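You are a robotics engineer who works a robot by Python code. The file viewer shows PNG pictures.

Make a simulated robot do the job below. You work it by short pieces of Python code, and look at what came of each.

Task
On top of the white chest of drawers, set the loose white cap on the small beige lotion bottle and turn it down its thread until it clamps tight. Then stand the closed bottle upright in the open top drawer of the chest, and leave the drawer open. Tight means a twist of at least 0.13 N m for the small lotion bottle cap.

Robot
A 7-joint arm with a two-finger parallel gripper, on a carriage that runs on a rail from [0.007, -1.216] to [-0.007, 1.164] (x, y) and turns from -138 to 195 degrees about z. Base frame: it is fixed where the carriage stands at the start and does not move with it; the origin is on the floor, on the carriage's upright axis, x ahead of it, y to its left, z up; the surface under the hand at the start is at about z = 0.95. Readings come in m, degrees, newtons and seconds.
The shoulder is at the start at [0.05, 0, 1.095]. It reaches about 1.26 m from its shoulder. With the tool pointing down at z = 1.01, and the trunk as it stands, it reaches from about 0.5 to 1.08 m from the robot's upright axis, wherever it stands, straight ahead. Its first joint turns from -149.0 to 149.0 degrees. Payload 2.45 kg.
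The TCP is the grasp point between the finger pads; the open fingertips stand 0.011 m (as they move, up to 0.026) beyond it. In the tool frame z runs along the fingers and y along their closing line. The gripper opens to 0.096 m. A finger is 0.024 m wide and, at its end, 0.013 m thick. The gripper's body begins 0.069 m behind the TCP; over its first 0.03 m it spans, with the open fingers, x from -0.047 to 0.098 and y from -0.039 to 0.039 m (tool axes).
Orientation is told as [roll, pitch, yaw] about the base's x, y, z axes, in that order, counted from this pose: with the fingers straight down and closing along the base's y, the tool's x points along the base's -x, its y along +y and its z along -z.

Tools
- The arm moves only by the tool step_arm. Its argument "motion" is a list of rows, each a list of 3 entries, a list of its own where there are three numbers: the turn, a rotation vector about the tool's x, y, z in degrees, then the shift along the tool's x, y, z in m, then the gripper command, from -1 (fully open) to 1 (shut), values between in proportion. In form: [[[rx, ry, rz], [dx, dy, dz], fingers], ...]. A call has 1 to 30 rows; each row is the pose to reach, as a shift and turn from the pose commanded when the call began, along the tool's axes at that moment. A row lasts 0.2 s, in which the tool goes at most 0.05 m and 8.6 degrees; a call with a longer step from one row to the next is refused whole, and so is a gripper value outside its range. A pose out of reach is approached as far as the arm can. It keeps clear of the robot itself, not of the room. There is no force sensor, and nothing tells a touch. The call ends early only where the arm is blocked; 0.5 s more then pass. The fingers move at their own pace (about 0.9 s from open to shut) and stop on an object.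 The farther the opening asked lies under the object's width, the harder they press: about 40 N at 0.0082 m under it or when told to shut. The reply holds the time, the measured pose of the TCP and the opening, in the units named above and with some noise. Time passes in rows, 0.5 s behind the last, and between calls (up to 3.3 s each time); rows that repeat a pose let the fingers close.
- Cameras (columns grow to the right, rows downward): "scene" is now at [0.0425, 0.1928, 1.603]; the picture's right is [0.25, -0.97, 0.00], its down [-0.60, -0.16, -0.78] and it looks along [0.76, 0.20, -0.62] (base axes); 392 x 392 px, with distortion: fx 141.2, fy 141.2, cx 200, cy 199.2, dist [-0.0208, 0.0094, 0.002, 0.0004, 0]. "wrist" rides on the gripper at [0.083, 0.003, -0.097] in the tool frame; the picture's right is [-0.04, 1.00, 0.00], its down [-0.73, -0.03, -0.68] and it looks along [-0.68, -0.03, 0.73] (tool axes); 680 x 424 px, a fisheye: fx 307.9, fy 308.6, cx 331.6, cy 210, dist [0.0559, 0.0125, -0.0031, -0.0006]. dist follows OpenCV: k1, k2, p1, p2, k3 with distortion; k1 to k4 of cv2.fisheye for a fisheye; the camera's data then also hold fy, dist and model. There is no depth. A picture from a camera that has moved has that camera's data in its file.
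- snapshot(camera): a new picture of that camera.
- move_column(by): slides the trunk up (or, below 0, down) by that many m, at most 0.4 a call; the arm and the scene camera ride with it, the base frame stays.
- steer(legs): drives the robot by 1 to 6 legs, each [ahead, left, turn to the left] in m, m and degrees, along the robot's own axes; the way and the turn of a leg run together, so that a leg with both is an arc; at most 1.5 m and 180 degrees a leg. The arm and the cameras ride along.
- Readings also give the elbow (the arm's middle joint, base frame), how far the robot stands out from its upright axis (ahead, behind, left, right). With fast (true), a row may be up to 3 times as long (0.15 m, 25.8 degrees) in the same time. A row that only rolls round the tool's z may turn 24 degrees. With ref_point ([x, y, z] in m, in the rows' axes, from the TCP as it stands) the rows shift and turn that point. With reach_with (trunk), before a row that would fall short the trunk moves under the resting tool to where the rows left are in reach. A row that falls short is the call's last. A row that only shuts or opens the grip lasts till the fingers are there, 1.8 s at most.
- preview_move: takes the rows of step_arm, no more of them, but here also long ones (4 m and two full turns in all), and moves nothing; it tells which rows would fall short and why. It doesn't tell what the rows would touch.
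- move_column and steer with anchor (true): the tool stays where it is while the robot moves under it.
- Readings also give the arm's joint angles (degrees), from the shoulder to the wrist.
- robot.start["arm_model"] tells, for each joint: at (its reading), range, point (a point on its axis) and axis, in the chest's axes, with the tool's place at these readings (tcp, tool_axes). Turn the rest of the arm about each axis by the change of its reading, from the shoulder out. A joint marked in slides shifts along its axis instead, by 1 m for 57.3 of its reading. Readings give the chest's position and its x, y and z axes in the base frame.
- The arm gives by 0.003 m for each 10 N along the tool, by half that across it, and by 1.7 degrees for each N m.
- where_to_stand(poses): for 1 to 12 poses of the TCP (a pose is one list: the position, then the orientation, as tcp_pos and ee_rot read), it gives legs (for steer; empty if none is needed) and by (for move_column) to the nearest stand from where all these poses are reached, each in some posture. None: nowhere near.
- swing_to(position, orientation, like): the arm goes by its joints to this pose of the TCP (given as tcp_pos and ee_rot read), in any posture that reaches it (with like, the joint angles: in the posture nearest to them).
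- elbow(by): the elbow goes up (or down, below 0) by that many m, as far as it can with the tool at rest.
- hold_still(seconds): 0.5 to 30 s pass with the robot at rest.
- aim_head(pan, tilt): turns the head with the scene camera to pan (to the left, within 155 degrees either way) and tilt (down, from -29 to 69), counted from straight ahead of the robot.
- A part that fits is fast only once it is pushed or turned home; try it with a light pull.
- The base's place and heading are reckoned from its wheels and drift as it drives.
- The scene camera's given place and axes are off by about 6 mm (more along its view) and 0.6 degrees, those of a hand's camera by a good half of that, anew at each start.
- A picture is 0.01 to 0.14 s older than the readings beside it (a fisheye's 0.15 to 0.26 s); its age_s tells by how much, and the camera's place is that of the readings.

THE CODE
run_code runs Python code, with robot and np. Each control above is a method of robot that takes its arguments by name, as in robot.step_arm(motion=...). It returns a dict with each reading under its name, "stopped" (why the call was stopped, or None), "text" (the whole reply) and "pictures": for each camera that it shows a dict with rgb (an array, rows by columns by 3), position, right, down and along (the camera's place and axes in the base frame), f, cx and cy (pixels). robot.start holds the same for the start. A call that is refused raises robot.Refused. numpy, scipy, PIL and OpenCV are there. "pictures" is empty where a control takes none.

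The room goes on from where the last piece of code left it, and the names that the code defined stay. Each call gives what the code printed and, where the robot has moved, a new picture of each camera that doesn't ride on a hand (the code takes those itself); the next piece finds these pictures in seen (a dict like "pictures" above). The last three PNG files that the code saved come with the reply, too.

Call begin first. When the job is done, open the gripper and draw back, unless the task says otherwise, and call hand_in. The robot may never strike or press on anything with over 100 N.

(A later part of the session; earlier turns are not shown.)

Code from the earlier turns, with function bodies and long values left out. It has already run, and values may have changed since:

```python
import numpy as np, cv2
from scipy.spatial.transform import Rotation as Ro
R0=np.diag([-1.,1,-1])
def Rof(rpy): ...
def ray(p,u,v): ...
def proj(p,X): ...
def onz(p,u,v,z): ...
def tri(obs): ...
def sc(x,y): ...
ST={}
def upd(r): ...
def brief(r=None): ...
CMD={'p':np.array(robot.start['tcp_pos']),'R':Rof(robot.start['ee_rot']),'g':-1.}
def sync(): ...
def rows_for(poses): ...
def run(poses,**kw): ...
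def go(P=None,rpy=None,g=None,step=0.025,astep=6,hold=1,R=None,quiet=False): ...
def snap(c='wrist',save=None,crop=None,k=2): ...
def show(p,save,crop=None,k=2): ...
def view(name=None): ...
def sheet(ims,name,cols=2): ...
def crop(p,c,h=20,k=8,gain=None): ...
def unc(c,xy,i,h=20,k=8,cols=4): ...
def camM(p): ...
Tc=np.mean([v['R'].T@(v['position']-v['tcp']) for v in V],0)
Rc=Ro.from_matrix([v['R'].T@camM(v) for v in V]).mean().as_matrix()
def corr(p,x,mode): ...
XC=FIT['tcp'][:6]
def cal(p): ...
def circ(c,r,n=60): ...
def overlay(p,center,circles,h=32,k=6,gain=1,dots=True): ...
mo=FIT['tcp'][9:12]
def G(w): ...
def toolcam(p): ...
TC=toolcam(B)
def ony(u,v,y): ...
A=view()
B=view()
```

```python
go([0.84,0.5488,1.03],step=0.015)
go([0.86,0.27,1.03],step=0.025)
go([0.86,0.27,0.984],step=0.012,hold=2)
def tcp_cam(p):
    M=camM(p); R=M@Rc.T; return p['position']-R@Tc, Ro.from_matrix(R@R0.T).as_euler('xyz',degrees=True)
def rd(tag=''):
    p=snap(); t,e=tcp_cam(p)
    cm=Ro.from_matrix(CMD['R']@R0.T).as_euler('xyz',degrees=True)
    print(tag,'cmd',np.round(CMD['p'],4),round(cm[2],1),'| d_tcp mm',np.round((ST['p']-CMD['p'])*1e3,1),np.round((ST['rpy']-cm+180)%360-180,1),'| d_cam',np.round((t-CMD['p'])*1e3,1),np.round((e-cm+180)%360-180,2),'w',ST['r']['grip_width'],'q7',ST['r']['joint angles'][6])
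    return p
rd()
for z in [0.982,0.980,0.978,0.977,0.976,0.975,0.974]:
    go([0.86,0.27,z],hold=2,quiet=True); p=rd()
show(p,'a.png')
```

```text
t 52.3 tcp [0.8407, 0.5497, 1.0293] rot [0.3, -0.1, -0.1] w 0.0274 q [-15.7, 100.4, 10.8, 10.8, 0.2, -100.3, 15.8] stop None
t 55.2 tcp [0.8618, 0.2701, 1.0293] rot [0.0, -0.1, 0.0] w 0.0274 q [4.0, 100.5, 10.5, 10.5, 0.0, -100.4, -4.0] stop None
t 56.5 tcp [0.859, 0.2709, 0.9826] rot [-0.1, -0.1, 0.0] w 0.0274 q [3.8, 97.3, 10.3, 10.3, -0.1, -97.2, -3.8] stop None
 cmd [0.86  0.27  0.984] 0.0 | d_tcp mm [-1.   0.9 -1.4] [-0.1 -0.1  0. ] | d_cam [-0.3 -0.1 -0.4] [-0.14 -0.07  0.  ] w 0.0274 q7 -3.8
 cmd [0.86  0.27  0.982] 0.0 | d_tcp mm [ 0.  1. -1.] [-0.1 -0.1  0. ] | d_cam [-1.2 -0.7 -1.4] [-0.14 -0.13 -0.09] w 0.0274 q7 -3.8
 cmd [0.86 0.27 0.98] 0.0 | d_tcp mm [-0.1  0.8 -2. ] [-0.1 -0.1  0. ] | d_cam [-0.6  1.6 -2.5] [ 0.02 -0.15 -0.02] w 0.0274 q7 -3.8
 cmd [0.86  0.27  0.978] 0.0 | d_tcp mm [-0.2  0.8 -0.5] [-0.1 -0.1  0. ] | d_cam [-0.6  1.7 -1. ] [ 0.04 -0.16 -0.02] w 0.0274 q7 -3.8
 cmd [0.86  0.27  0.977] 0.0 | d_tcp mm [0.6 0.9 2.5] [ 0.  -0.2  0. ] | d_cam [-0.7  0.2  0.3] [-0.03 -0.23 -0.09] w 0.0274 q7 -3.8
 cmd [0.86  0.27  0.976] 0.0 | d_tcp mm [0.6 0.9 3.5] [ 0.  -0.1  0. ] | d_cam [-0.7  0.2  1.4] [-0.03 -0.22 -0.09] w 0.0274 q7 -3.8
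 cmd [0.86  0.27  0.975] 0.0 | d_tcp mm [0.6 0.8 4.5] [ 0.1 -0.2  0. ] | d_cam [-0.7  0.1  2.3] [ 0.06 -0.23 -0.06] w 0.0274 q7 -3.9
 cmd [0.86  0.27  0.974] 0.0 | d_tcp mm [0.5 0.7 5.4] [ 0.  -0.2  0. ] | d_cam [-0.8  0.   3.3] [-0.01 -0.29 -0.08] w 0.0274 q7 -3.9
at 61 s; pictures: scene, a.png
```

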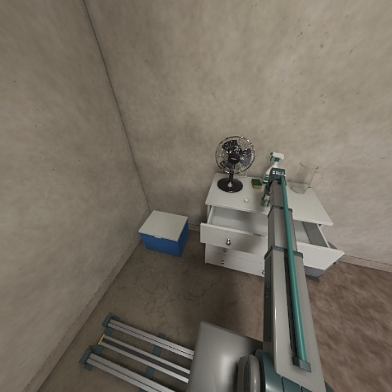

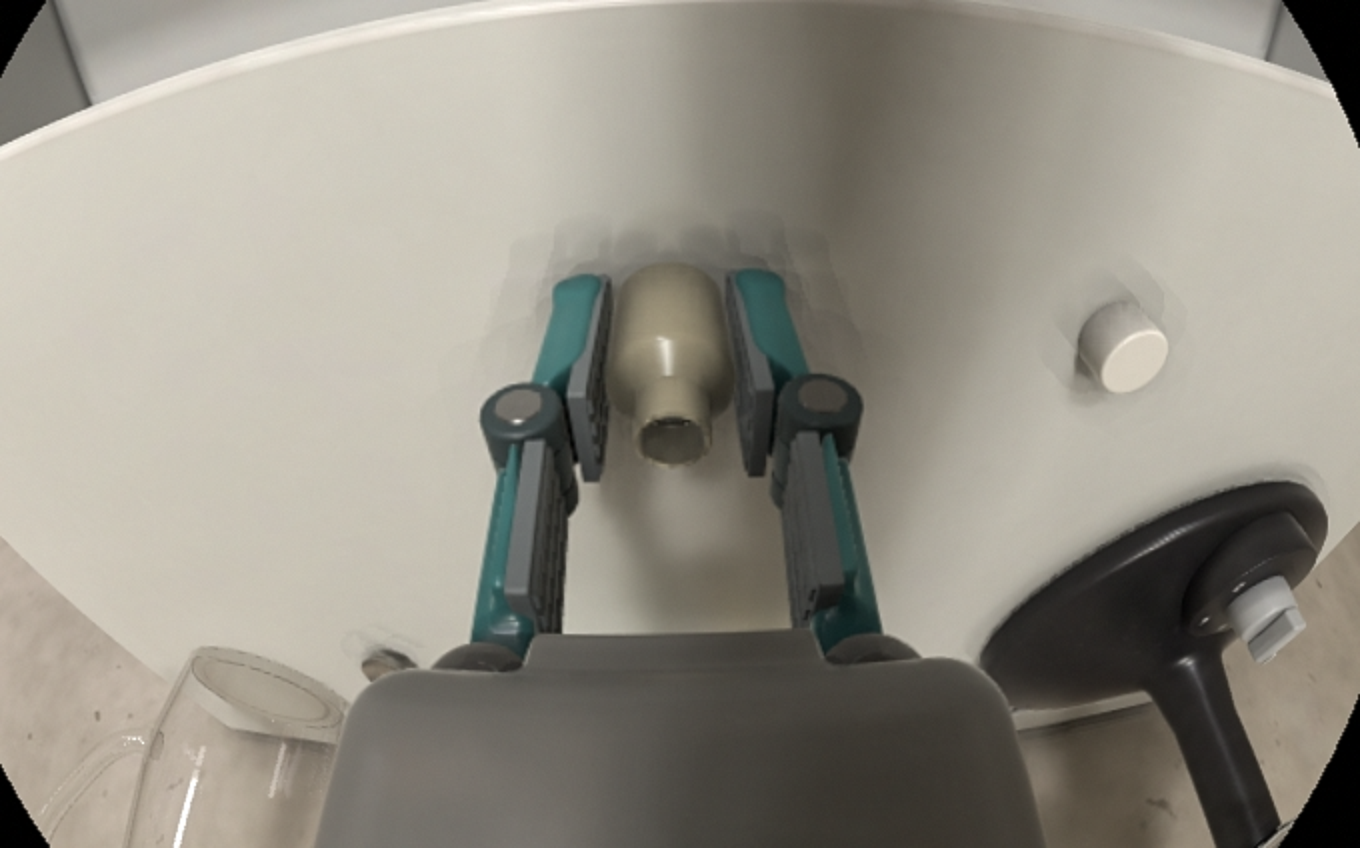

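```python
BX,BY=0.86,0.27
go([BX,BY,0.978],hold=2,quiet=True)
go(g=G(0.034),hold=2,quiet=True); go(g=G(0.055),hold=2)
A=rd('open')
go([BX,BY,0.980],[0,0,90],hold=2)
B=rd('90')
go(g=G(0.034),hold=2,quiet=True);go(g=G(0.029),hold=2,quiet=True);go(g=G(0.024),hold=3)
C=rd('closed')
go(g=G(0.034),hold=2,quiet=True); go(g=G(0.055),hold=2)
D=rd('open')
go([BX,BY,0.980],[0,0,0],hold=2)
E=rd('0')
sheet([crop(p,(335,185),65,3)[0] for p in (A,B,C,D,E)],'a.png',3)
```

```text
t 64.2 tcp [0.8605, 0.2717, 0.9773] rot [-0.1, -0.1, 0.0] w 0.0547 q [3.9, 96.9, 10.3, 10.3, -0.1, -96.8, -3.9] stop None
open cmd [0.86  0.27  0.978] 0.0 | d_tcp mm [ 0.5  1.7 -0.7] [-0.1 -0.1  0. ] | d_cam [-0.8 -0.  -1.2] [-0.08 -0.18 -0.09] w 0.0547 q7 -3.9
t 67.7 tcp [0.86, 0.2707, 0.9793] rot [-0.1, -0.1, 90.3] w 0.0547 q [3.9, 97.1, 10.3, 10.3, 0.1, -97.1, -94.2] stop None
90 cmd [0.86 0.27 0.98] 90.0 | d_tcp mm [ 0.   0.7 -0.7] [-0.1 -0.1  0.3] | d_cam [ 0.4  0.5 -0.2] [-0.06 -0.15  0.23] w 0.0547 q7 -94.2
t 71.3 tcp [0.86, 0.2707, 0.9793] rot [0.0, -0.1, 90.1] w 0.0263 q [3.9, 97.1, 10.3, 10.3, 0.1, -97.1, -94.0] stop None
closed cmd [0.86 0.27 0.98] 90.0 | d_tcp mm [ 0.   0.7 -0.7] [ 0.  -0.1  0.1] | d_cam [-1.  -0.6 -1.1] [ 0.02 -0.11  0.04] w 0.0263 q7 -94.0
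t 73.7 tcp [0.86, 0.2707, 0.9794] rot [0.0, -0.1, 90.1] w 0.0545 q [3.9, 97.1, 10.3, 10.3, 0.1, -97.1, -94.0] stop None
open cmd [0.86 0.27 0.98] 90.0 | d_tcp mm [ 0.   0.7 -0.6] [ 0.  -0.1  0.1] | d_cam [-1.  -0.6 -1.1] [ 0.02 -0.11  0.04] w 0.0545 q7 -94.0
t 77.2 tcp [0.8602, 0.2704, 0.9793] rot [0.3, -0.1, 0.0] w 0.0545 q [4.0, 97.1, 10.3, 10.3, 0.3, -97.1, -3.9] stop None
0 cmd [0.86 0.27 0.98] 0.0 | d_tcp mm [ 0.2  0.4 -0.7] [ 0.3 -0.1  0. ] | d_cam [-1.8  0.7 -0.3] [ 0.31 -0.07 -0.06] w 0.0545 q7 -3.9
at 77 s; pictures: scene, a.png
```

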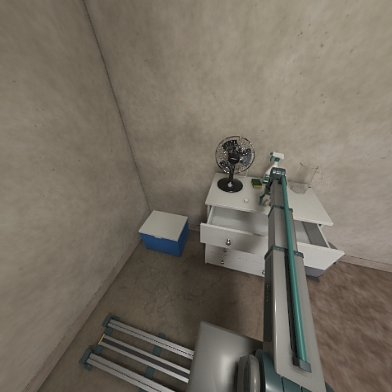

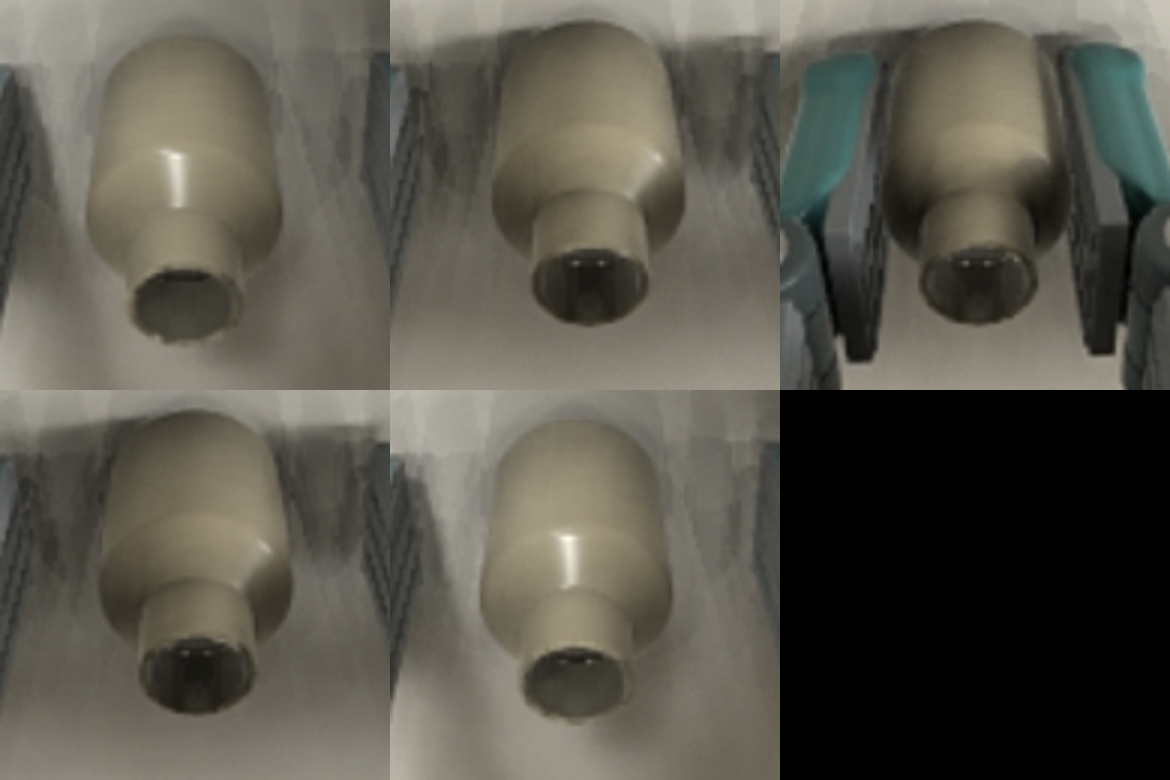

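```python
go(g=G(0.034),hold=2,quiet=True);go(g=G(0.029),hold=2,quiet=True);go(g=G(0.024),hold=3)
A=rd('closed')
go(g=G(0.030),hold=2,quiet=True); go(g=G(0.055),hold=2)
B=rd('open')
go([BX,BY,1.0],hold=2,step=0.01);C=rd()
go([BX,BY,1.025],hold=2,step=0.01);D=rd()
REF={0.98:B,1.0:C,1.025:D}
sheet([crop(p,(335,165),80,3)[0] for p in (A,B,C,D)],'a.png',2)
```

```text
t 80.6 tcp [0.8601, 0.2705, 0.9793] rot [0.5, -0.1, 0.1] w 0.0277 q [4.0, 97.1, 10.3, 10.3, 0.4, -97.1, -3.9] stop None
closed cmd [0.86 0.27 0.98] 0.0 | d_tcp mm [ 0.1  0.5 -0.7] [ 0.5 -0.1  0.1] | d_cam [-1.8  0.7 -0.4] [ 0.32 -0.06 -0.07] w 0.0277 q7 -3.9
t 82.6 tcp [0.8601, 0.2705, 0.9793] rot [0.5, -0.1, 0.1] w 0.0548 q [4.0, 97.1, 10.3, 10.3, 0.4, -97.1, -3.9] stop None
open cmd [0.86 0.27 0.98] 0.0 | d_tcp mm [ 0.1  0.5 -0.7] [ 0.5 -0.1  0.1] | d_cam [-1.8  0.7 -0.4] [ 0.32 -0.06 -0.07] w 0.0548 q7 -3.9
t 83.7 tcp [0.8599, 0.2714, 0.9996] rot [0.5, -0.1, 0.1] w 0.0548 q [4.0, 98.5, 10.4, 10.4, 0.4, -98.4, -3.9] stop None
 cmd [0.86 0.27 1.  ] 0.0 | d_tcp mm [-0.1  1.4 -0.4] [ 0.5 -0.1  0.1] | d_cam [-1.6  0.8 -0.2] [ 0.41 -0.05 -0.01] w 0.0548 q7 -3.9
t 84.8 tcp [0.8607, 0.2703, 1.0237] rot [0.5, -0.1, 0.1] w 0.0548 q [4.0, 100.2, 10.5, 10.5, 0.4, -100.2, -3.9] stop None
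 cmd [0.86  0.27  1.025] 0.0 | d_tcp mm [ 0.7  0.3 -1.3] [ 0.5 -0.1  0.1] | d_cam [-0.8  0.3 -0.1] [ 0.32 -0.11 -0.1 ] w 0.0548 q7 -3.9
at 85 s; pictures: scene, a.png
```

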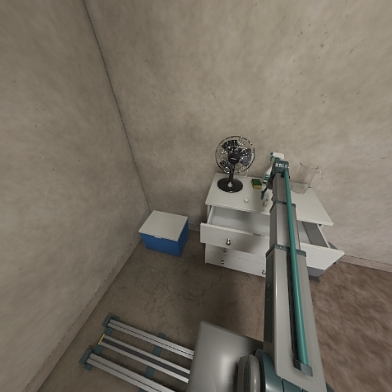

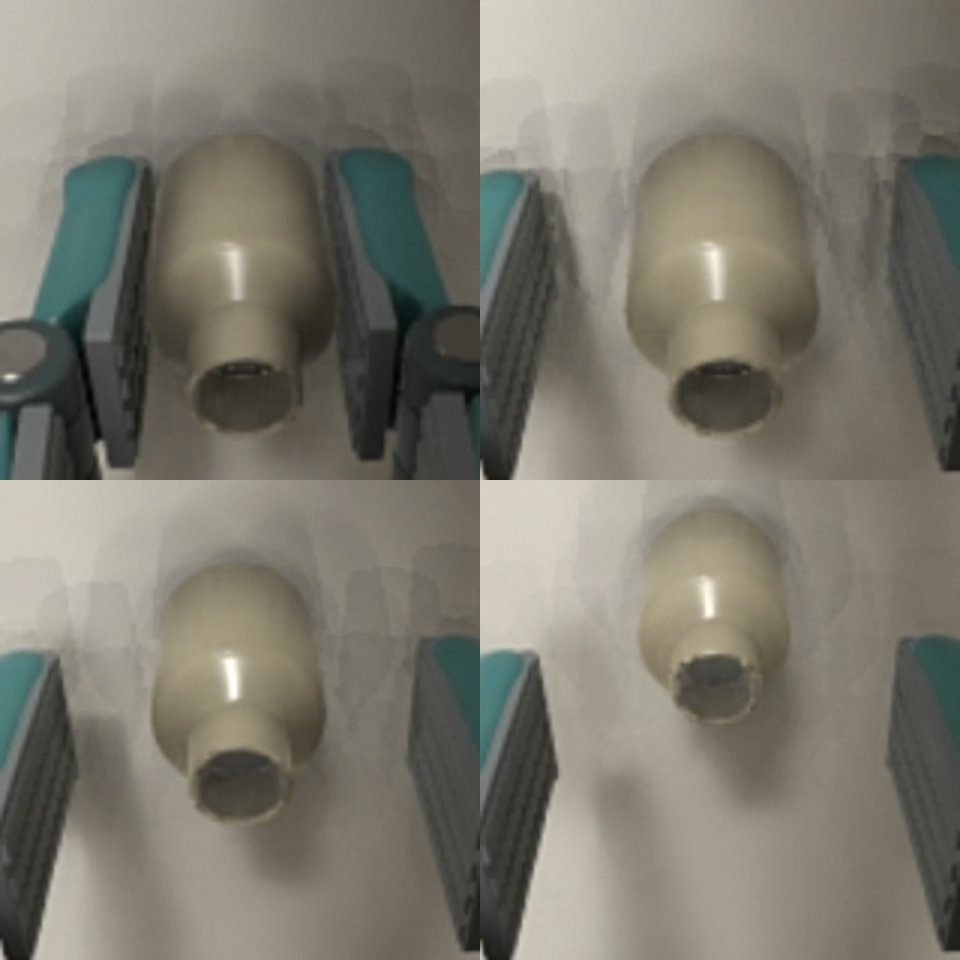

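```python
CX,CY=0.8669,0.3990
go([BX,BY,1.04],g=G(0.045),quiet=True)
go([CX,CY,1.04],[0,0,90],hold=1)
go([CX,CY,0.99],step=0.012,hold=2);A=rd()
go([CX,CY,0.974],step=0.006,hold=2);B=rd()
sheet([crop(p,(335,165),80,3)[0] for p in (A,B)],'a.png',2);show(B,'b.png')
```

```text
t 89.0 tcp [0.8674, 0.4001, 1.0392] rot [0.0, 0.1, 90.2] w 0.0447 q [-5.1, 101.1, 10.8, 10.8, 0.0, -101.1, -85.0] stop None
t 90.5 tcp [0.8674, 0.3994, 0.9898] rot [0.0, 0.1, 90.1] w 0.0447 q [-5.2, 97.7, 10.6, 10.6, 0.0, -97.7, -84.9] stop None
 cmd [0.8669 0.399  0.99  ] 90.0 | d_tcp mm [ 0.5  0.4 -0.2] [0.  0.1 0.1] | d_cam [-1.8 -0.6 -0.1] [ 0.01 -0.16  0.03] w 0.0447 q7 -84.9
t 91.6 tcp [0.8673, 0.4004, 0.975] rot [0.0, 0.1, 90.1] w 0.0447 q [-5.2, 96.7, 10.5, 10.5, 0.0, -96.7, -84.9] stop None
 cmd [0.8669 0.399  0.974 ] 90.0 | d_tcp mm [0.4 1.4 1. ] [0.  0.1 0.1] | d_cam [-1.2  0.8 -0.1] [-0.04 -0.1  -0.04] w 0.0447 q7 -84.9
at 92 s; pictures: scene, a.png, b.png
```

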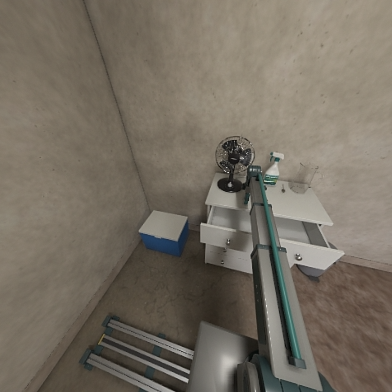

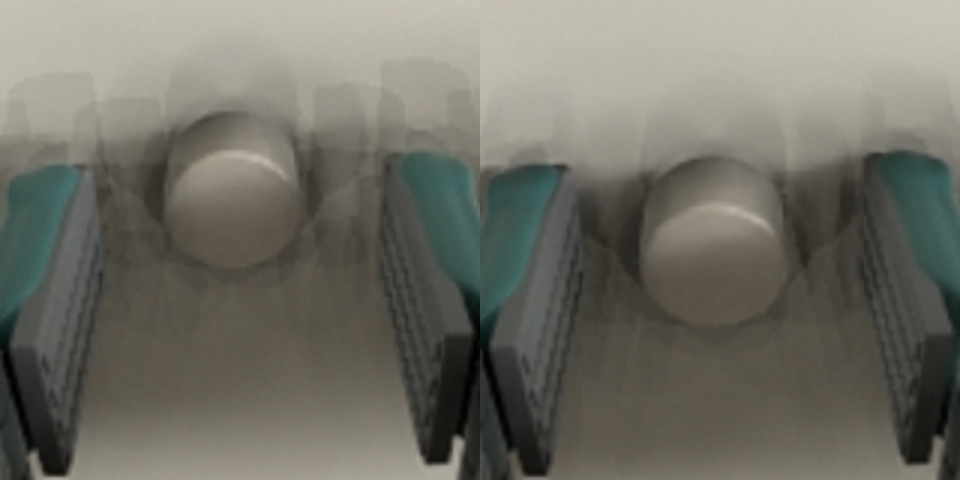

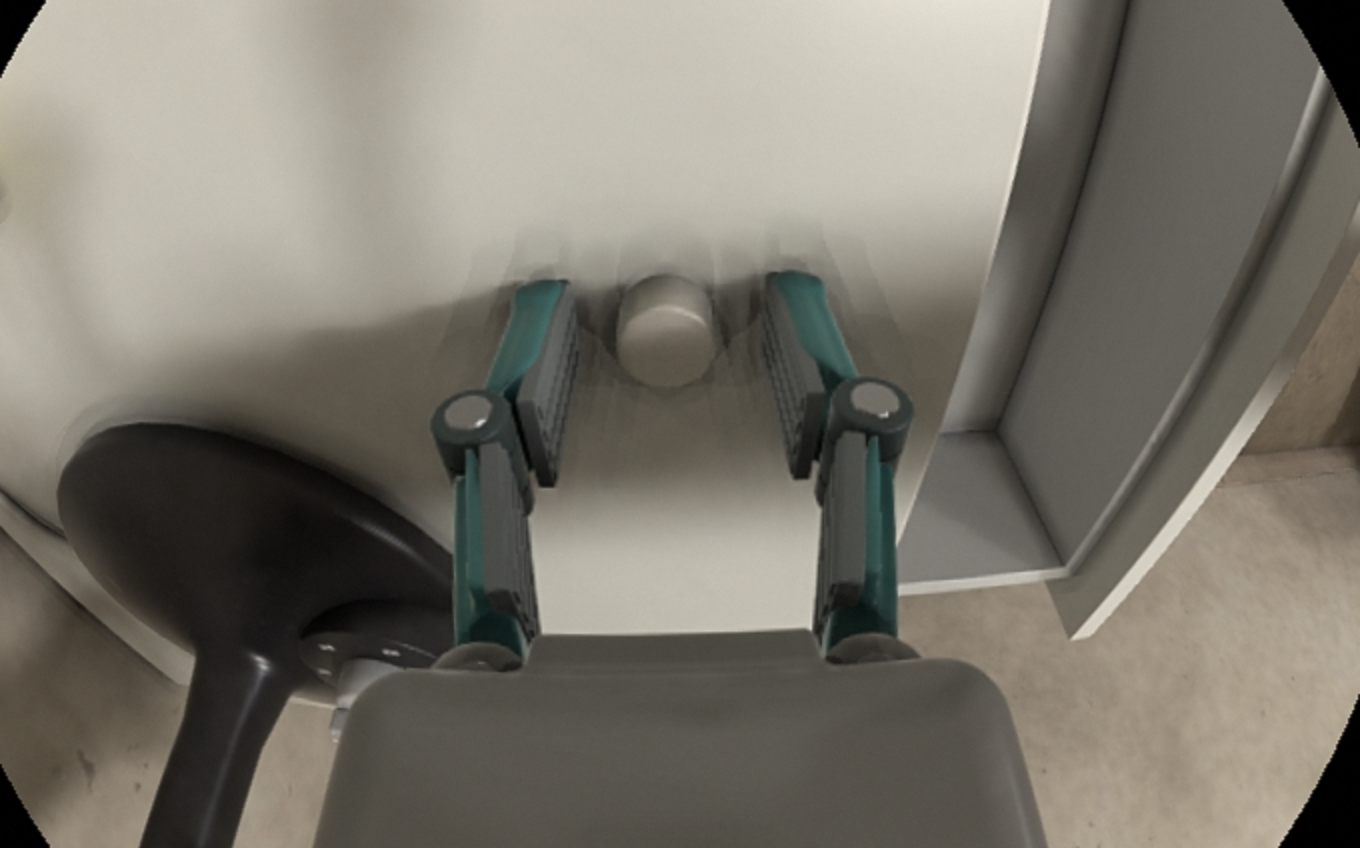

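```python
go([CX,CY,0.973],hold=1,quiet=True)
go(g=G(0.030),hold=2,quiet=True);go(g=G(0.025),hold=2,quiet=True);go(g=G(0.020),hold=3);A=rd('closed')
go(g=G(0.026),hold=2,quiet=True); go(g=G(0.045),hold=2,quiet=True);B=rd('open')
go([CX,CY,0.973],[0,0,0],hold=2,quiet=True);C=rd('0')
go(g=G(0.030),hold=2,quiet=True);go(g=G(0.025),hold=2,quiet=True);go(g=G(0.020),hold=3);D=rd('closed')
sheet([crop(p,(335,165),60,4)[0] for p in (A,B,C,D)],'a.png',2)
```

```text
t 100.5 tcp [0.8661, 0.3995, 0.9769] rot [0.0, 0.1, 90.1] w 0.0217 q [-5.2, 96.8, 10.5, 10.5, 0.0, -96.8, -84.9] stop None
closed cmd [0.8669 0.399  0.973 ] 90.0 | d_tcp mm [-0.8  0.5  3.9] [0.  0.1 0.1] | d_cam [-1.7  0.6  2.9] [-0.03  0.02 -0.01] w 0.0217 q7 -84.9
open cmd [0.8669 0.399  0.973 ] 90.0 | d_tcp mm [-1.4  2.   2.7] [0.  0.1 0.1] | d_cam [-1.7  0.2  2. ] [-0.04 -0.03  0.1 ] w 0.0447 q7 -84.8
0 cmd [0.8669 0.399  0.973 ] 0.0 | d_tcp mm [ 0.1 -0.5  2.3] [0.1 0.  0.2] | d_cam [-1.5  0.4  1.8] [-0.01  0.04  0.24] w 0.0447 q7 4.9
t 110.8 tcp [0.8658, 0.4002, 0.9762] rot [0.0, -0.1, -0.4] w 0.0225 q [-5.1, 96.7, 10.5, 10.5, 0.0, -96.7, 5.5] stop None
closed cmd [0.8669 0.399  0.973 ] 0.0 | d_tcp mm [-1.1  1.2  3.2] [ 0.  -0.1 -0.4] | d_cam [-1.9  0.3  2.9] [ 0.03 -0.15 -0.37] w 0.0225 q7 5.5
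at 111 s; pictures: scene, a.png
```

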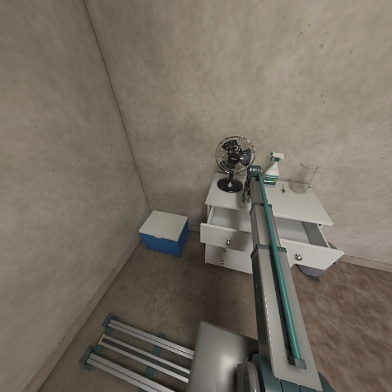

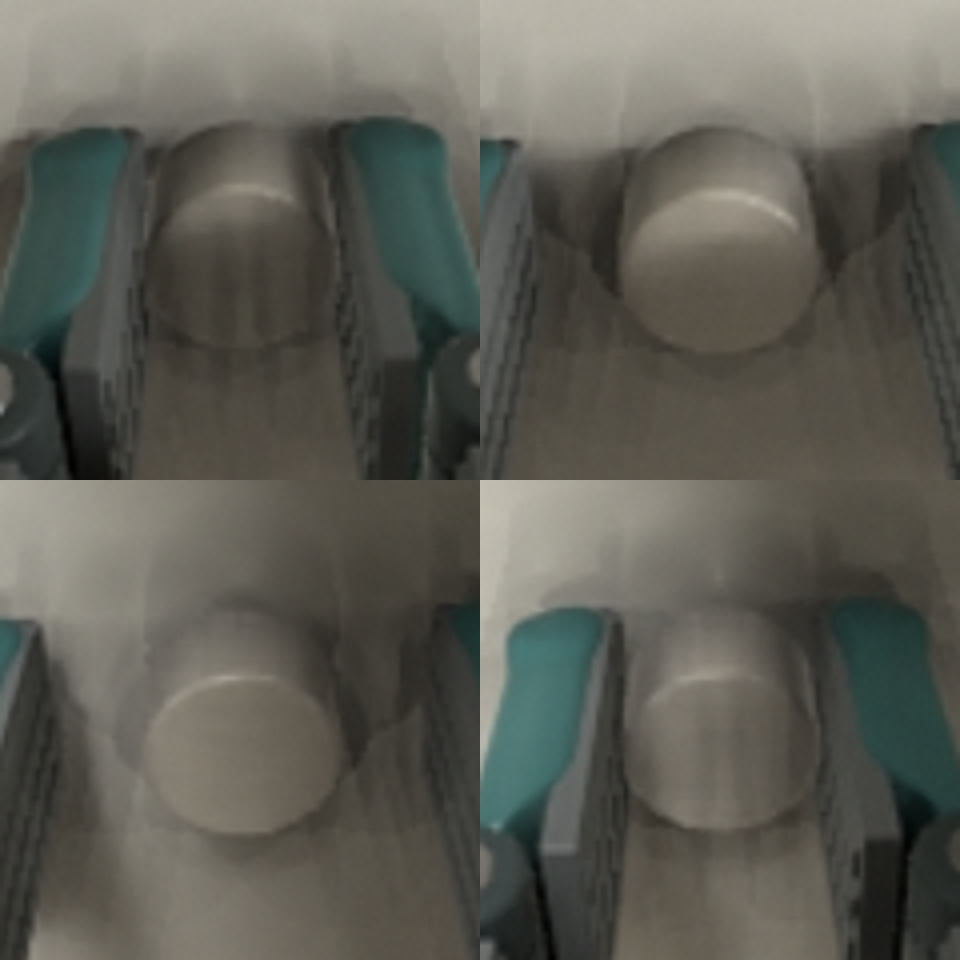

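```python
go(g=G(0.027),hold=2,quiet=True); go([CX,CY,0.9795],hold=2,quiet=True); go(g=G(0.045),hold=2,quiet=True);rd('open')
go([CX,CY,0.9795],[0,0,90],hold=2,quiet=True);A=rd('90')
go(g=G(0.030),hold=2,quiet=True);go(g=G(0.025),hold=2,quiet=True);go(g=G(0.020),hold=3,quiet=True);B=rd('closed')
go(g=G(0.026),hold=2,quiet=True); go(g=G(0.045),hold=2,quiet=True);rd('open')
go([CX,CY,0.9795],[0,0,0],hold=2,quiet=True);C=rd('0')
go(g=G(0.030),hold=2,quiet=True);go(g=G(0.025),hold=2,quiet=True);go(g=G(0.019),hold=3,quiet=True);D=rd('closed')
go(g=G(0.012),hold=3,quiet=True);E=rd('firm')
go([CX,CY,1.0],step=0.007,hold=2,quiet=True);F=rd('lift')
sheet([crop(p,(335,165),50,4)[0] for p in (A,B,C,D,E,F)],'a.png',3)
```

```text
open cmd [0.8669 0.399  0.9795] 0.0 | d_tcp mm [ 1.5  0.9 -0.9] [-0.1 -0.2  0.1] | d_cam [-0.6  2.1 -0.7] [ 0.06 -0.09  0.04] w 0.0449 q7 5.1
90 cmd [0.8669 0.399  0.9795] 90.0 | d_tcp mm [ 1.2  0.6 -1.1] [ 0.1 -0.2 -0.1] | d_cam [ 0.6  0.5 -0.7] [ 0.06 -0.14 -0.15] w 0.0449 q7 -84.8
closed cmd [0.8669 0.399  0.9795] 90.0 | d_tcp mm [ 1.2  0.5 -1.1] [ 0.1 -0.2 -0.1] | d_cam [ 0.6  0.5 -0.7] [ 0.05 -0.14 -0.16] w 0.0218 q7 -84.8
open cmd [0.8669 0.399  0.9795] 90.0 | d_tcp mm [ 1.2  0.5 -1.1] [ 0.1 -0.2 -0.1] | d_cam [ 0.6  0.5 -0.7] [ 0.05 -0.14 -0.16] w 0.0446 q7 -84.8
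0 cmd [0.8669 0.399  0.9795] 0.0 | d_tcp mm [ 1.1  1.3 -0.9] [ 0.  -0.1 -0.2] | d_cam [-1.  2.  0.] [-0.07 -0.16 -0.2 ] w 0.0446 q7 5.4
closed cmd [0.8669 0.399  0.9795] 0.0 | d_tcp mm [ 1.1  1.3 -0.9] [ 0.  -0.1 -0.2] | d_cam [-1.1  2.   0. ] [-0.07 -0.16 -0.2 ] w 0.0223 q7 5.4
firm cmd [0.8669 0.399  0.9795] 0.0 | d_tcp mm [ 1.1  1.3 -0.9] [ 0.  -0.1 -0.2] | d_cam [-1.  2.  0.] [-0.07 -0.16 -0.2 ] w 0.0223 q7 5.4
lift cmd [0.8669 0.399  1.    ] 0.0 | d_tcp mm [0.6 1.7 0.6] [ 0.  -0.1 -0.2] | d_cam [-0.3  1.9 -1. ] [-0.04 -0.16 -0.15] w 0.0223 q7 5.4
at 132 s; pictures: scene, a.png
```

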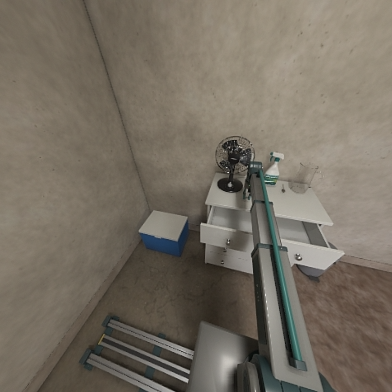

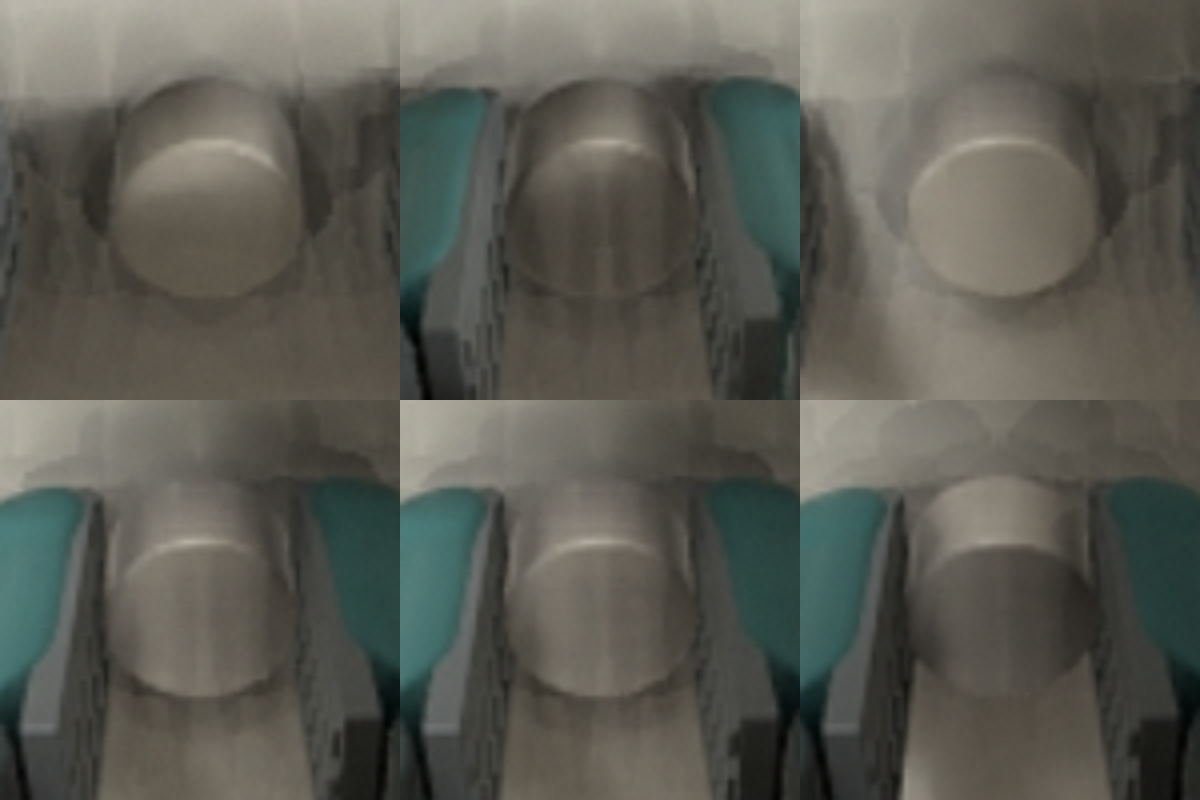

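```python
go([CX,CY,1.05],step=0.02,quiet=True)
go([BX,BY,1.05],step=0.02,hold=2,quiet=True)
go([BX,BY,1.045],hold=2,quiet=True);A=rd()
go([BX,BY,1.045],[0,0,60],hold=2,quiet=True);B=rd()
go([BX,BY,1.045],[0,0,150],hold=2,quiet=True);C=rd()
print(ST['r']['text'])
sheet([crop(p,(335,135),52,4)[0] for p in (A,B,C)],'a.png',3);show(C,'b.png')
```

```text
cmd [0.86  0.27  1.045] 0.0 | d_tcp mm [-0.8  0.9  0. ] [ 0.  -0.1 -0.2] | d_cam [-0.6  1.  -0.9] [-0.19 -0.1  -0.13] w 0.0223 q7 -3.7
 cmd [0.86  0.27  1.045] 60.0 | d_tcp mm [ 1.9  0.9 -1.2] [0. 0. 0.] | d_cam [-0.7 -0.7 -1. ] [ 0.01 -0.16  0.18] w 0.0223 q7 -64.0
 cmd [0.86  0.27  1.045] 150.0 | d_tcp mm [ 1.5  0.5 -1. ] [ 0.  -0.1  0. ] | d_cam [ 0.8  0.7 -0.9] [ 0.09 -0.22  0.02] w 0.0223 q7 -153.9
clock: 142.2
tcp_pos: [0.8615, 0.2705, 1.044]
ee_rot: [0.0, -0.1, 150.0]
grip_width: 0.0223
joint angles: [3.9, 101.5, 10.6, 10.6, 0.0, -101.7, -153.9]
elbow: [0.7621, 0.2783, 1.2406]
joints allow a turn about the tool's z of: [320.0, -10.0]
trunk travel left (down, up): [-0.6, 0.11]
robot x, y, heading: [0.0036, 0.3294, 0.0]
stands out: [0.959, 0.219, 1.049, 1.752]
chest position: [-0.0015, 0.3247, 1.0954]
chest axes: [[1.0, 0.0001, 0.0], [-0.0001, 1.0, 0.0], [0.0, 0.0, 1.0]]
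head pan, tilt: [14.6, 38.6]
at 142 s; pictures: scene, a.png, b.png
```

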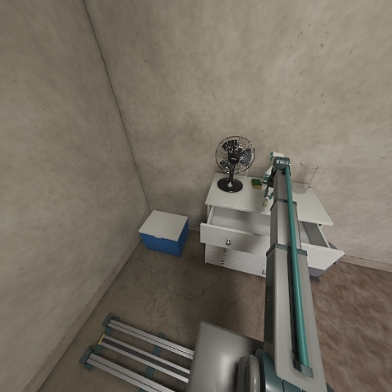

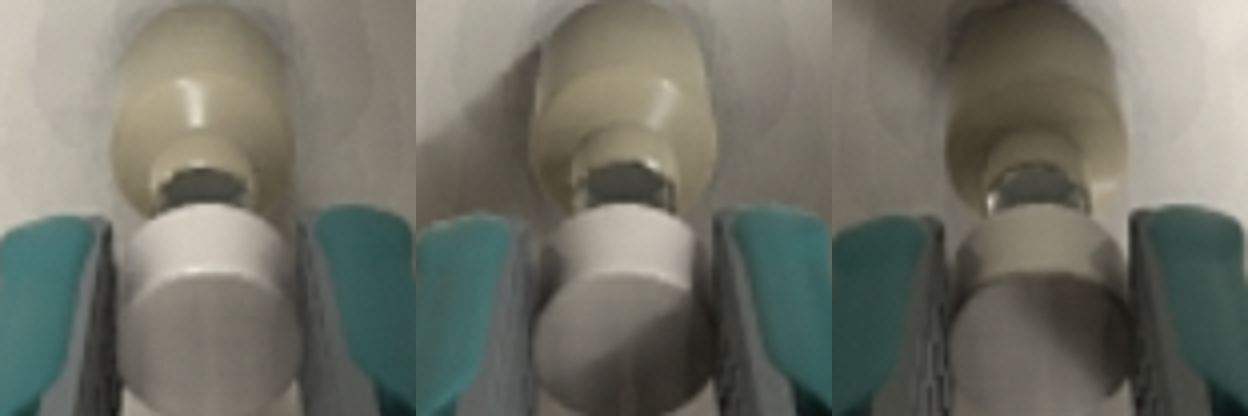

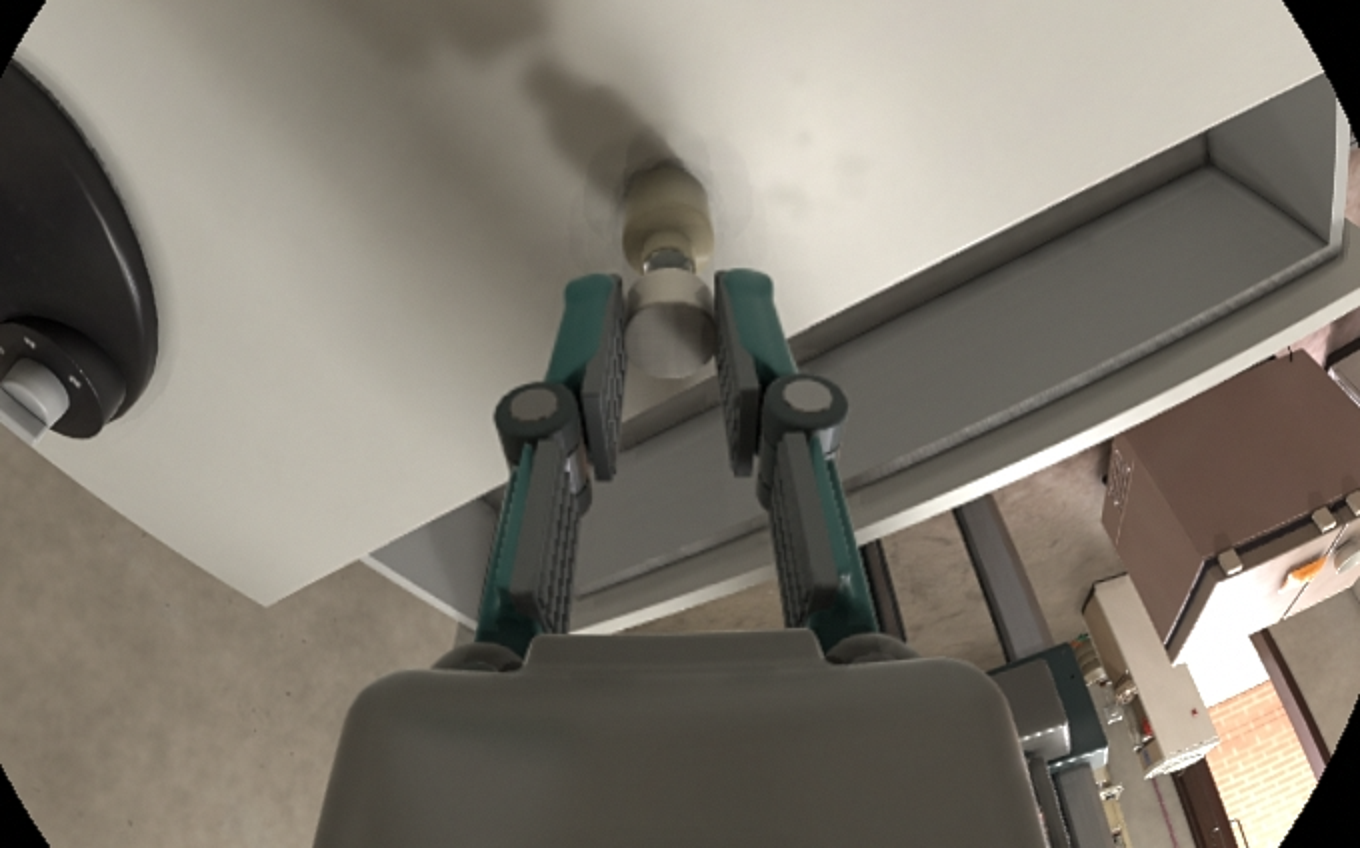

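```python
go([BX,BY,1.032],step=0.005,hold=2,quiet=True);ims=[rd()]
for z in [1.029,1.027,1.025,1.023,1.021,1.019]:
    go([BX,BY,z],hold=2,quiet=True); p=rd(); ims.append(p)
    dz=(ST['p'][2]+tcp_cam(p)[0][2])/2-z
    if dz>0.0012: break
sheet([crop(p,(335,145),50,3)[0] for p in ims],'a.png',4)
```

```text
cmd [0.86  0.27  1.032] 150.0 | d_tcp mm [-0.2  1.3 -0.6] [ 0.  -0.1 -0.1] | d_cam [-0.6  1.5 -1.9] [ 0.06 -0.12 -0.09] w 0.0223 q7 -153.8
 cmd [0.86  0.27  1.029] 150.0 | d_tcp mm [-0.7  0.9 -2.2] [ 0.  -0.1 -0.1] | d_cam [ 0.   1.5 -0.2] [ 0.08 -0.24 -0.07] w 0.0223 q7 -153.8
 cmd [0.86  0.27  1.027] 150.0 | d_tcp mm [ 0.1  1.3 -1.9] [ 0.  -0.1 -0.1] | d_cam [-0.6 -0.7 -1.1] [ 0.07 -0.11 -0.03] w 0.0223 q7 -153.8
 cmd [0.86  0.27  1.025] 150.0 | d_tcp mm [ 0.1  0.5 -1.2] [ 0.  -0.1 -0.1] | d_cam [-1.2  0.9 -1.9] [ 0.06 -0.19 -0.05] w 0.0223 q7 -153.8
 cmd [0.86  0.27  1.023] 150.0 | d_tcp mm [-1.   2.  -1.1] [ 0.  -0.1 -0.1] | d_cam [-1.1  0.4 -1.7] [ 0.1  -0.13 -0.06] w 0.0223 q7 -153.8
 cmd [0.86  0.27  1.021] 150.0 | d_tcp mm [-0.4  1.5 -1. ] [ 0.  -0.1 -0.1] | d_cam [-0.7  2.4 -1.4] [-0.02 -0.14 -0.05] w 0.0223 q7 -153.8
 cmd [0.86  0.27  1.019] 150.0 | d_tcp mm [ 0.4  0.5 -0.4] [ 0.  -0.1 -0.1] | d_cam [-1.9  1.7 -0.8] [ 0.08 -0.04 -0.08] w 0.0223 q7 -153.8
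at 148 s; pictures: scene, a.png
```

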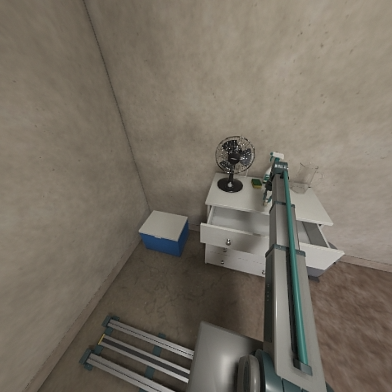

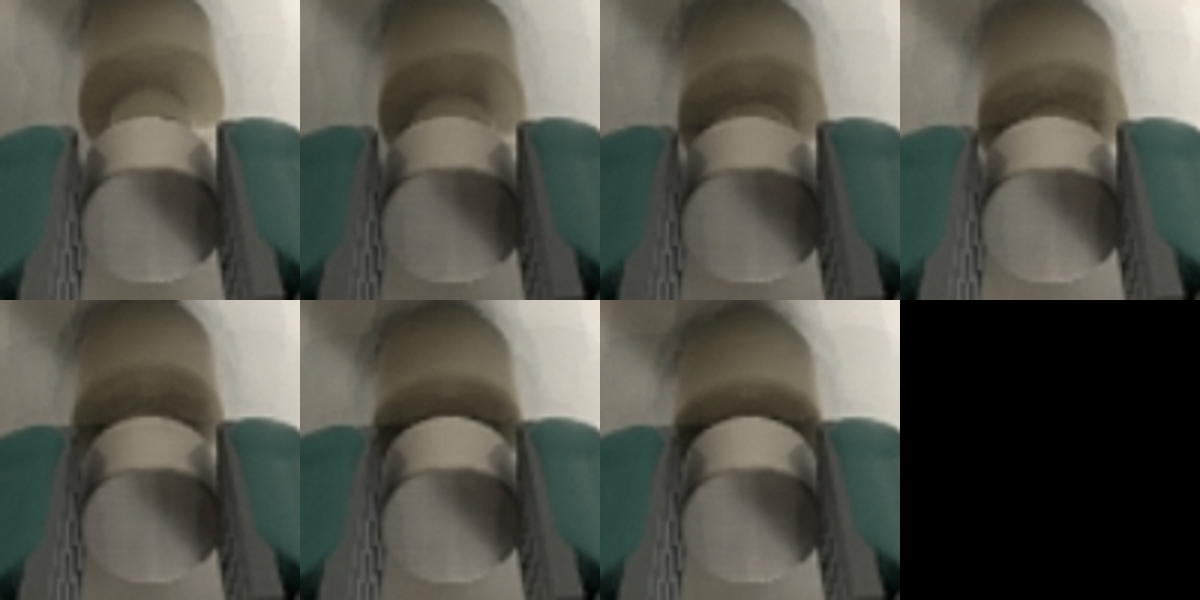

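```python
seq=[(1.021,ims[-2]),(1.019,ims[-1])]
for z in [1.018,1.017,1.016,1.015]:
    go([BX,BY,z],hold=2,quiet=True); p=rd(); seq.append((z,p))
sheet([crop(p,(335,145),60,3)[0] for z,p in seq],'a.png',3)
def gray(p): return cv2.cvtColor(p['rgb'],cv2.COLOR_RGB2GRAY).astype(np.float32)
def shift(p,q,box):
    x0,y0,x1,y1=box
    a=cv2.GaussianBlur(gray(p),(0,0),0.8)[y0:y1,x0:x1];b=cv2.GaussianBlur(gray(q),(0,0),0.8)[y0:y1,x0:x1]
    try:
        cc,M=cv2.findTransformECC(a,b,np.eye(2,3,dtype=np.float32),cv2.MOTION_TRANSLATION,(3,100,1e-6),None,1); return np.round(M[:,2],2)
    except Exception as e: return None
for z,p in [(1.025,ims[3]),(1.023,ims[4])]+seq: print(z,shift(seq[1][1],p,(5,140,110,260)),shift(seq[1][1],p,(305,90,365,125)))
```

```text
cmd [0.86  0.27  1.018] 150.0 | d_tcp mm [0.5 0.  1.5] [ 0.  -0.2 -0.1] | d_cam [-0.3  0.4  0.1] [ 0.01 -0.21 -0.05] w 0.0223 q7 -153.8
 cmd [0.86  0.27  1.017] 150.0 | d_tcp mm [0.4 0.  2.4] [-0.1 -0.1 -0.1] | d_cam [-0.4  0.4  1.1] [-0.02 -0.12 -0.05] w 0.0223 q7 -153.8
 cmd [0.86  0.27  1.016] 150.0 | d_tcp mm [0.3 0.  3.4] [-0.1 -0.1 -0.1] | d_cam [-0.7  0.6  2.7] [-0.01  0.03 -0.06] w 0.0223 q7 -153.8
 cmd [0.86  0.27  1.015] 150.0 | d_tcp mm [0.2 0.  4.4] [-0.1  0.  -0.1] | d_cam [-0.8  0.6  3.7] [-0.03  0.08 -0.06] w 0.0223 q7 -153.8
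1.025 [ 4.04 -4.81] [ 0.24 -4.99]
1.023 [ 1.73 -3.72] [-0.59 -4.25]
1.021 [ 1.41 -1.52] [-0.41 -1.12]
1.019 [-0. -0.] [0. 0.]
1.018 [0.29 0.28] [-0.01  0.14]
1.017 [0.45 0.44] [0.03 0.05]
1.016 [0.43 0.36] [0.03 0.02]
1.015 [0.4 0.3] [-0.01  0.05]
at 150 s; pictures: scene, a.png
```

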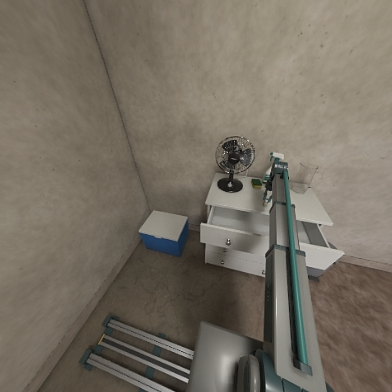

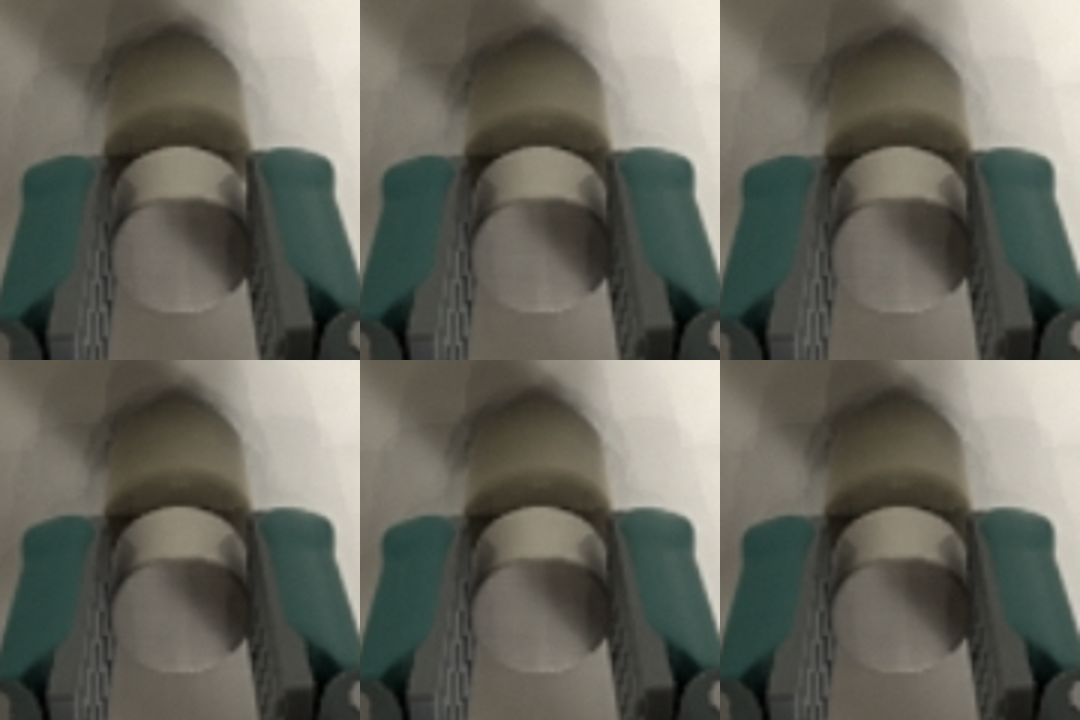

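```python
LOG=[]
def turn(yaw,z,astep=5,hold=1):
    go([BX,BY,z],[0,0,yaw],astep=astep,hold=hold,quiet=True)
    p=rd(); t,e=tcp_cam(p)
    LOG.append(dict(yaw=yaw,z=z,p=p,zt=ST['p'][2],zc=t[2],lag=((e[2]-yaw+180)%360-180),lag2=((ST['rpy'][2]-yaw+180)%360-180)))
    return p
n0=len(LOG)
for i,y in enumerate(range(130,-11,-20)):
    turn(y,1.015-0.00012*(i+1))
sheet([crop(l['p'],(335,145),50,3)[0] for l in LOG[n0:]],'a.png',4)
```

```text
cmd [0.86   0.27   1.0149] 130.0 | d_tcp mm [0.6 1.5 3.8] [0.  0.2 0. ] | d_cam [-0.4 -0.1  3.1] [-0.09  0.03  0.06] w 0.0223 q7 -134.0
 cmd [0.86   0.27   1.0148] 110.0 | d_tcp mm [0.3 1.3 3.6] [-0.2  0.1  0.1] | d_cam [0.2 0.8 4.1] [-0.34 -0.    0.08] w 0.0223 q7 -114.0
 cmd [0.86   0.27   1.0146] 90.0 | d_tcp mm [0.4 1.5 3.6] [-0.2  0.1  0.4] | d_cam [-0.6  1.3  2.7] [-0.17  0.06  0.34] w 0.0223 q7 -94.2
 cmd [0.86   0.27   1.0145] 70.0 | d_tcp mm [0.  1.3 3.1] [-0.1 -0.2  0.2] | d_cam [ 0.4 -0.6  2.5] [-0.15 -0.25  0.15] w 0.0223 q7 -74.1
 cmd [0.86   0.27   1.0144] 50.0 | d_tcp mm [-0.2  1.4  3. ] [-0.2 -0.3  0.2] | d_cam [-1.6  0.9  2.5] [-0.2  -0.38  0.16] w 0.0223 q7 -54.0
 cmd [0.86   0.27   1.0143] 30.0 | d_tcp mm [-0.1  1.6  2.9] [-0.1  0.1  0.1] | d_cam [-1.   0.1  2.7] [-0.13 -0.13  0.02] w 0.0223 q7 -34.0
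 cmd [0.86   0.27   1.0142] 10.0 | d_tcp mm [-0.6  1.7  3. ] [-0.1 -0.3  0.2] | d_cam [-2.2  0.4  2.6] [-0.16 -0.33  0.06] w 0.0223 q7 -14.0
 cmd [0.86  0.27  1.014] -10.0 | d_tcp mm [-0.2  1.8  2.9] [-0.1 -0.1  0. ] | d_cam [-0.7  1.1  2.2] [-0.07 -0.06  0.  ] w 0.0223 q7 6.0
at 161 s; pictures: scene, a.png
```

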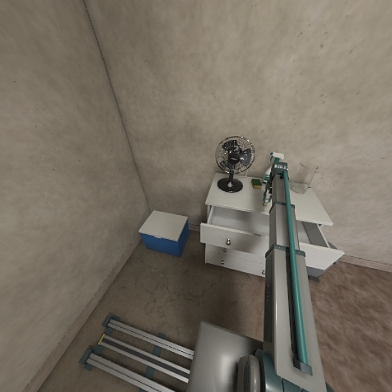

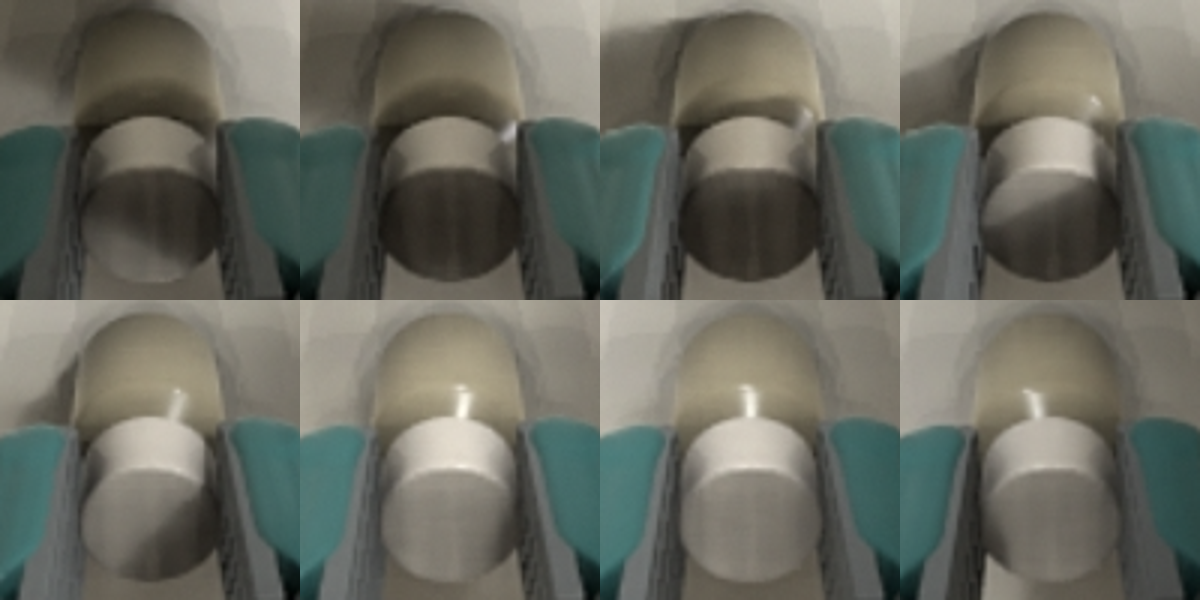

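```python
n0=len(LOG)
for i,y in enumerate(range(-30,-171,-20)):
    turn(y,1.0128-0.0002*i)
sheet([crop(l['p'],(335,145),50,3)[0] for l in LOG[n0:]],'a.png',4)
show(LOG[-1]['p'],'b.png')
for l in LOG: print(l['yaw'],round(l['zt'],4),round(l['zc'],4),round(l['lag'],2),round(l['lag2'],2))
```

```text
cmd [0.86   0.27   1.0128] -30.0 | d_tcp mm [-0.5  1.7  3.9] [ 0.1 -0.1 -0.1] | d_cam [-1.7  1.5  3. ] [ 0.03 -0.11 -0.04] w 0.0223 q7 26.1
 cmd [0.86   0.27   1.0126] -50.0 | d_tcp mm [-0.3  1.1  4.5] [ 0.4 -0.1  0.2] | d_cam [-1.3 -0.2  3.1] [ 0.22 -0.06  0.15] w 0.0223 q7 45.9
 cmd [0.86   0.27   1.0124] -70.0 | d_tcp mm [-0.5  1.2  4.5] [ 0.3 -0.2  0.5] | d_cam [-2.4  1.6  3.9] [ 0.21 -0.16  0.53] w 0.0223 q7 65.6
 cmd [0.86   0.27   1.0122] -90.0 | d_tcp mm [-0.4  1.3  4.4] [0.3 0.  0.2] | d_cam [-1.7  1.5  2.9] [ 0.23 -0.03  0.16] w 0.0223 q7 85.9
 cmd [0.86  0.27  1.012] -110.0 | d_tcp mm [-0.7  0.8  4.1] [0.1 0.3 0.2] | d_cam [-1.3  1.5  2.7] [0.04 0.32 0.13] w 0.0223 q7 105.9
 cmd [0.86   0.27   1.0118] -130.0 | d_tcp mm [-0.6  0.6  4.3] [0.1 0.2 0.4] | d_cam [-1.4 -0.1  3.8] [0.04 0.14 0.24] w 0.0223 q7 125.8
 cmd [0.86   0.27   1.0116] -150.0 | d_tcp mm [-0.7  0.7  4.5] [0.3 0.4 0.3] | d_cam [-1.4  0.6  3.5] [0.25 0.4  0.29] w 0.0223 q7 145.8
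 cmd [0.86   0.27   1.0114] -170.0 | d_tcp mm [-0.7  0.7  4.7] [0.1 0.2 0.3] | d_cam [-2.  -0.2  4.7] [0.08 0.09 0.3 ] w 0.0223 q7 165.7
130 1.0187 1.018 0.06 0.0
110 1.0184 1.0189 0.08 0.1
90 1.0182 1.0173 0.34 0.4
70 1.0176 1.017 0.15 0.2
50 1.0174 1.0169 0.16 0.2
30 1.0172 1.017 0.02 0.1
10 1.0172 1.0168 0.06 0.2
-10 1.0169 1.0163 0.0 0.0
-30 1.0167 1.0158 -0.04 -0.1
-50 1.0171 1.0157 0.15 0.2
-70 1.0169 1.0163 0.53 0.5
-90 1.0166 1.0151 0.16 0.2
-110 1.0161 1.0147 0.13 0.2
-130 1.0161 1.0156 0.24 0.4
-150 1.0161 1.0151 0.29 0.3
-170 1.0161 1.0161 0.3 0.3
at 172 s; pictures: scene, a.png, b.png
```

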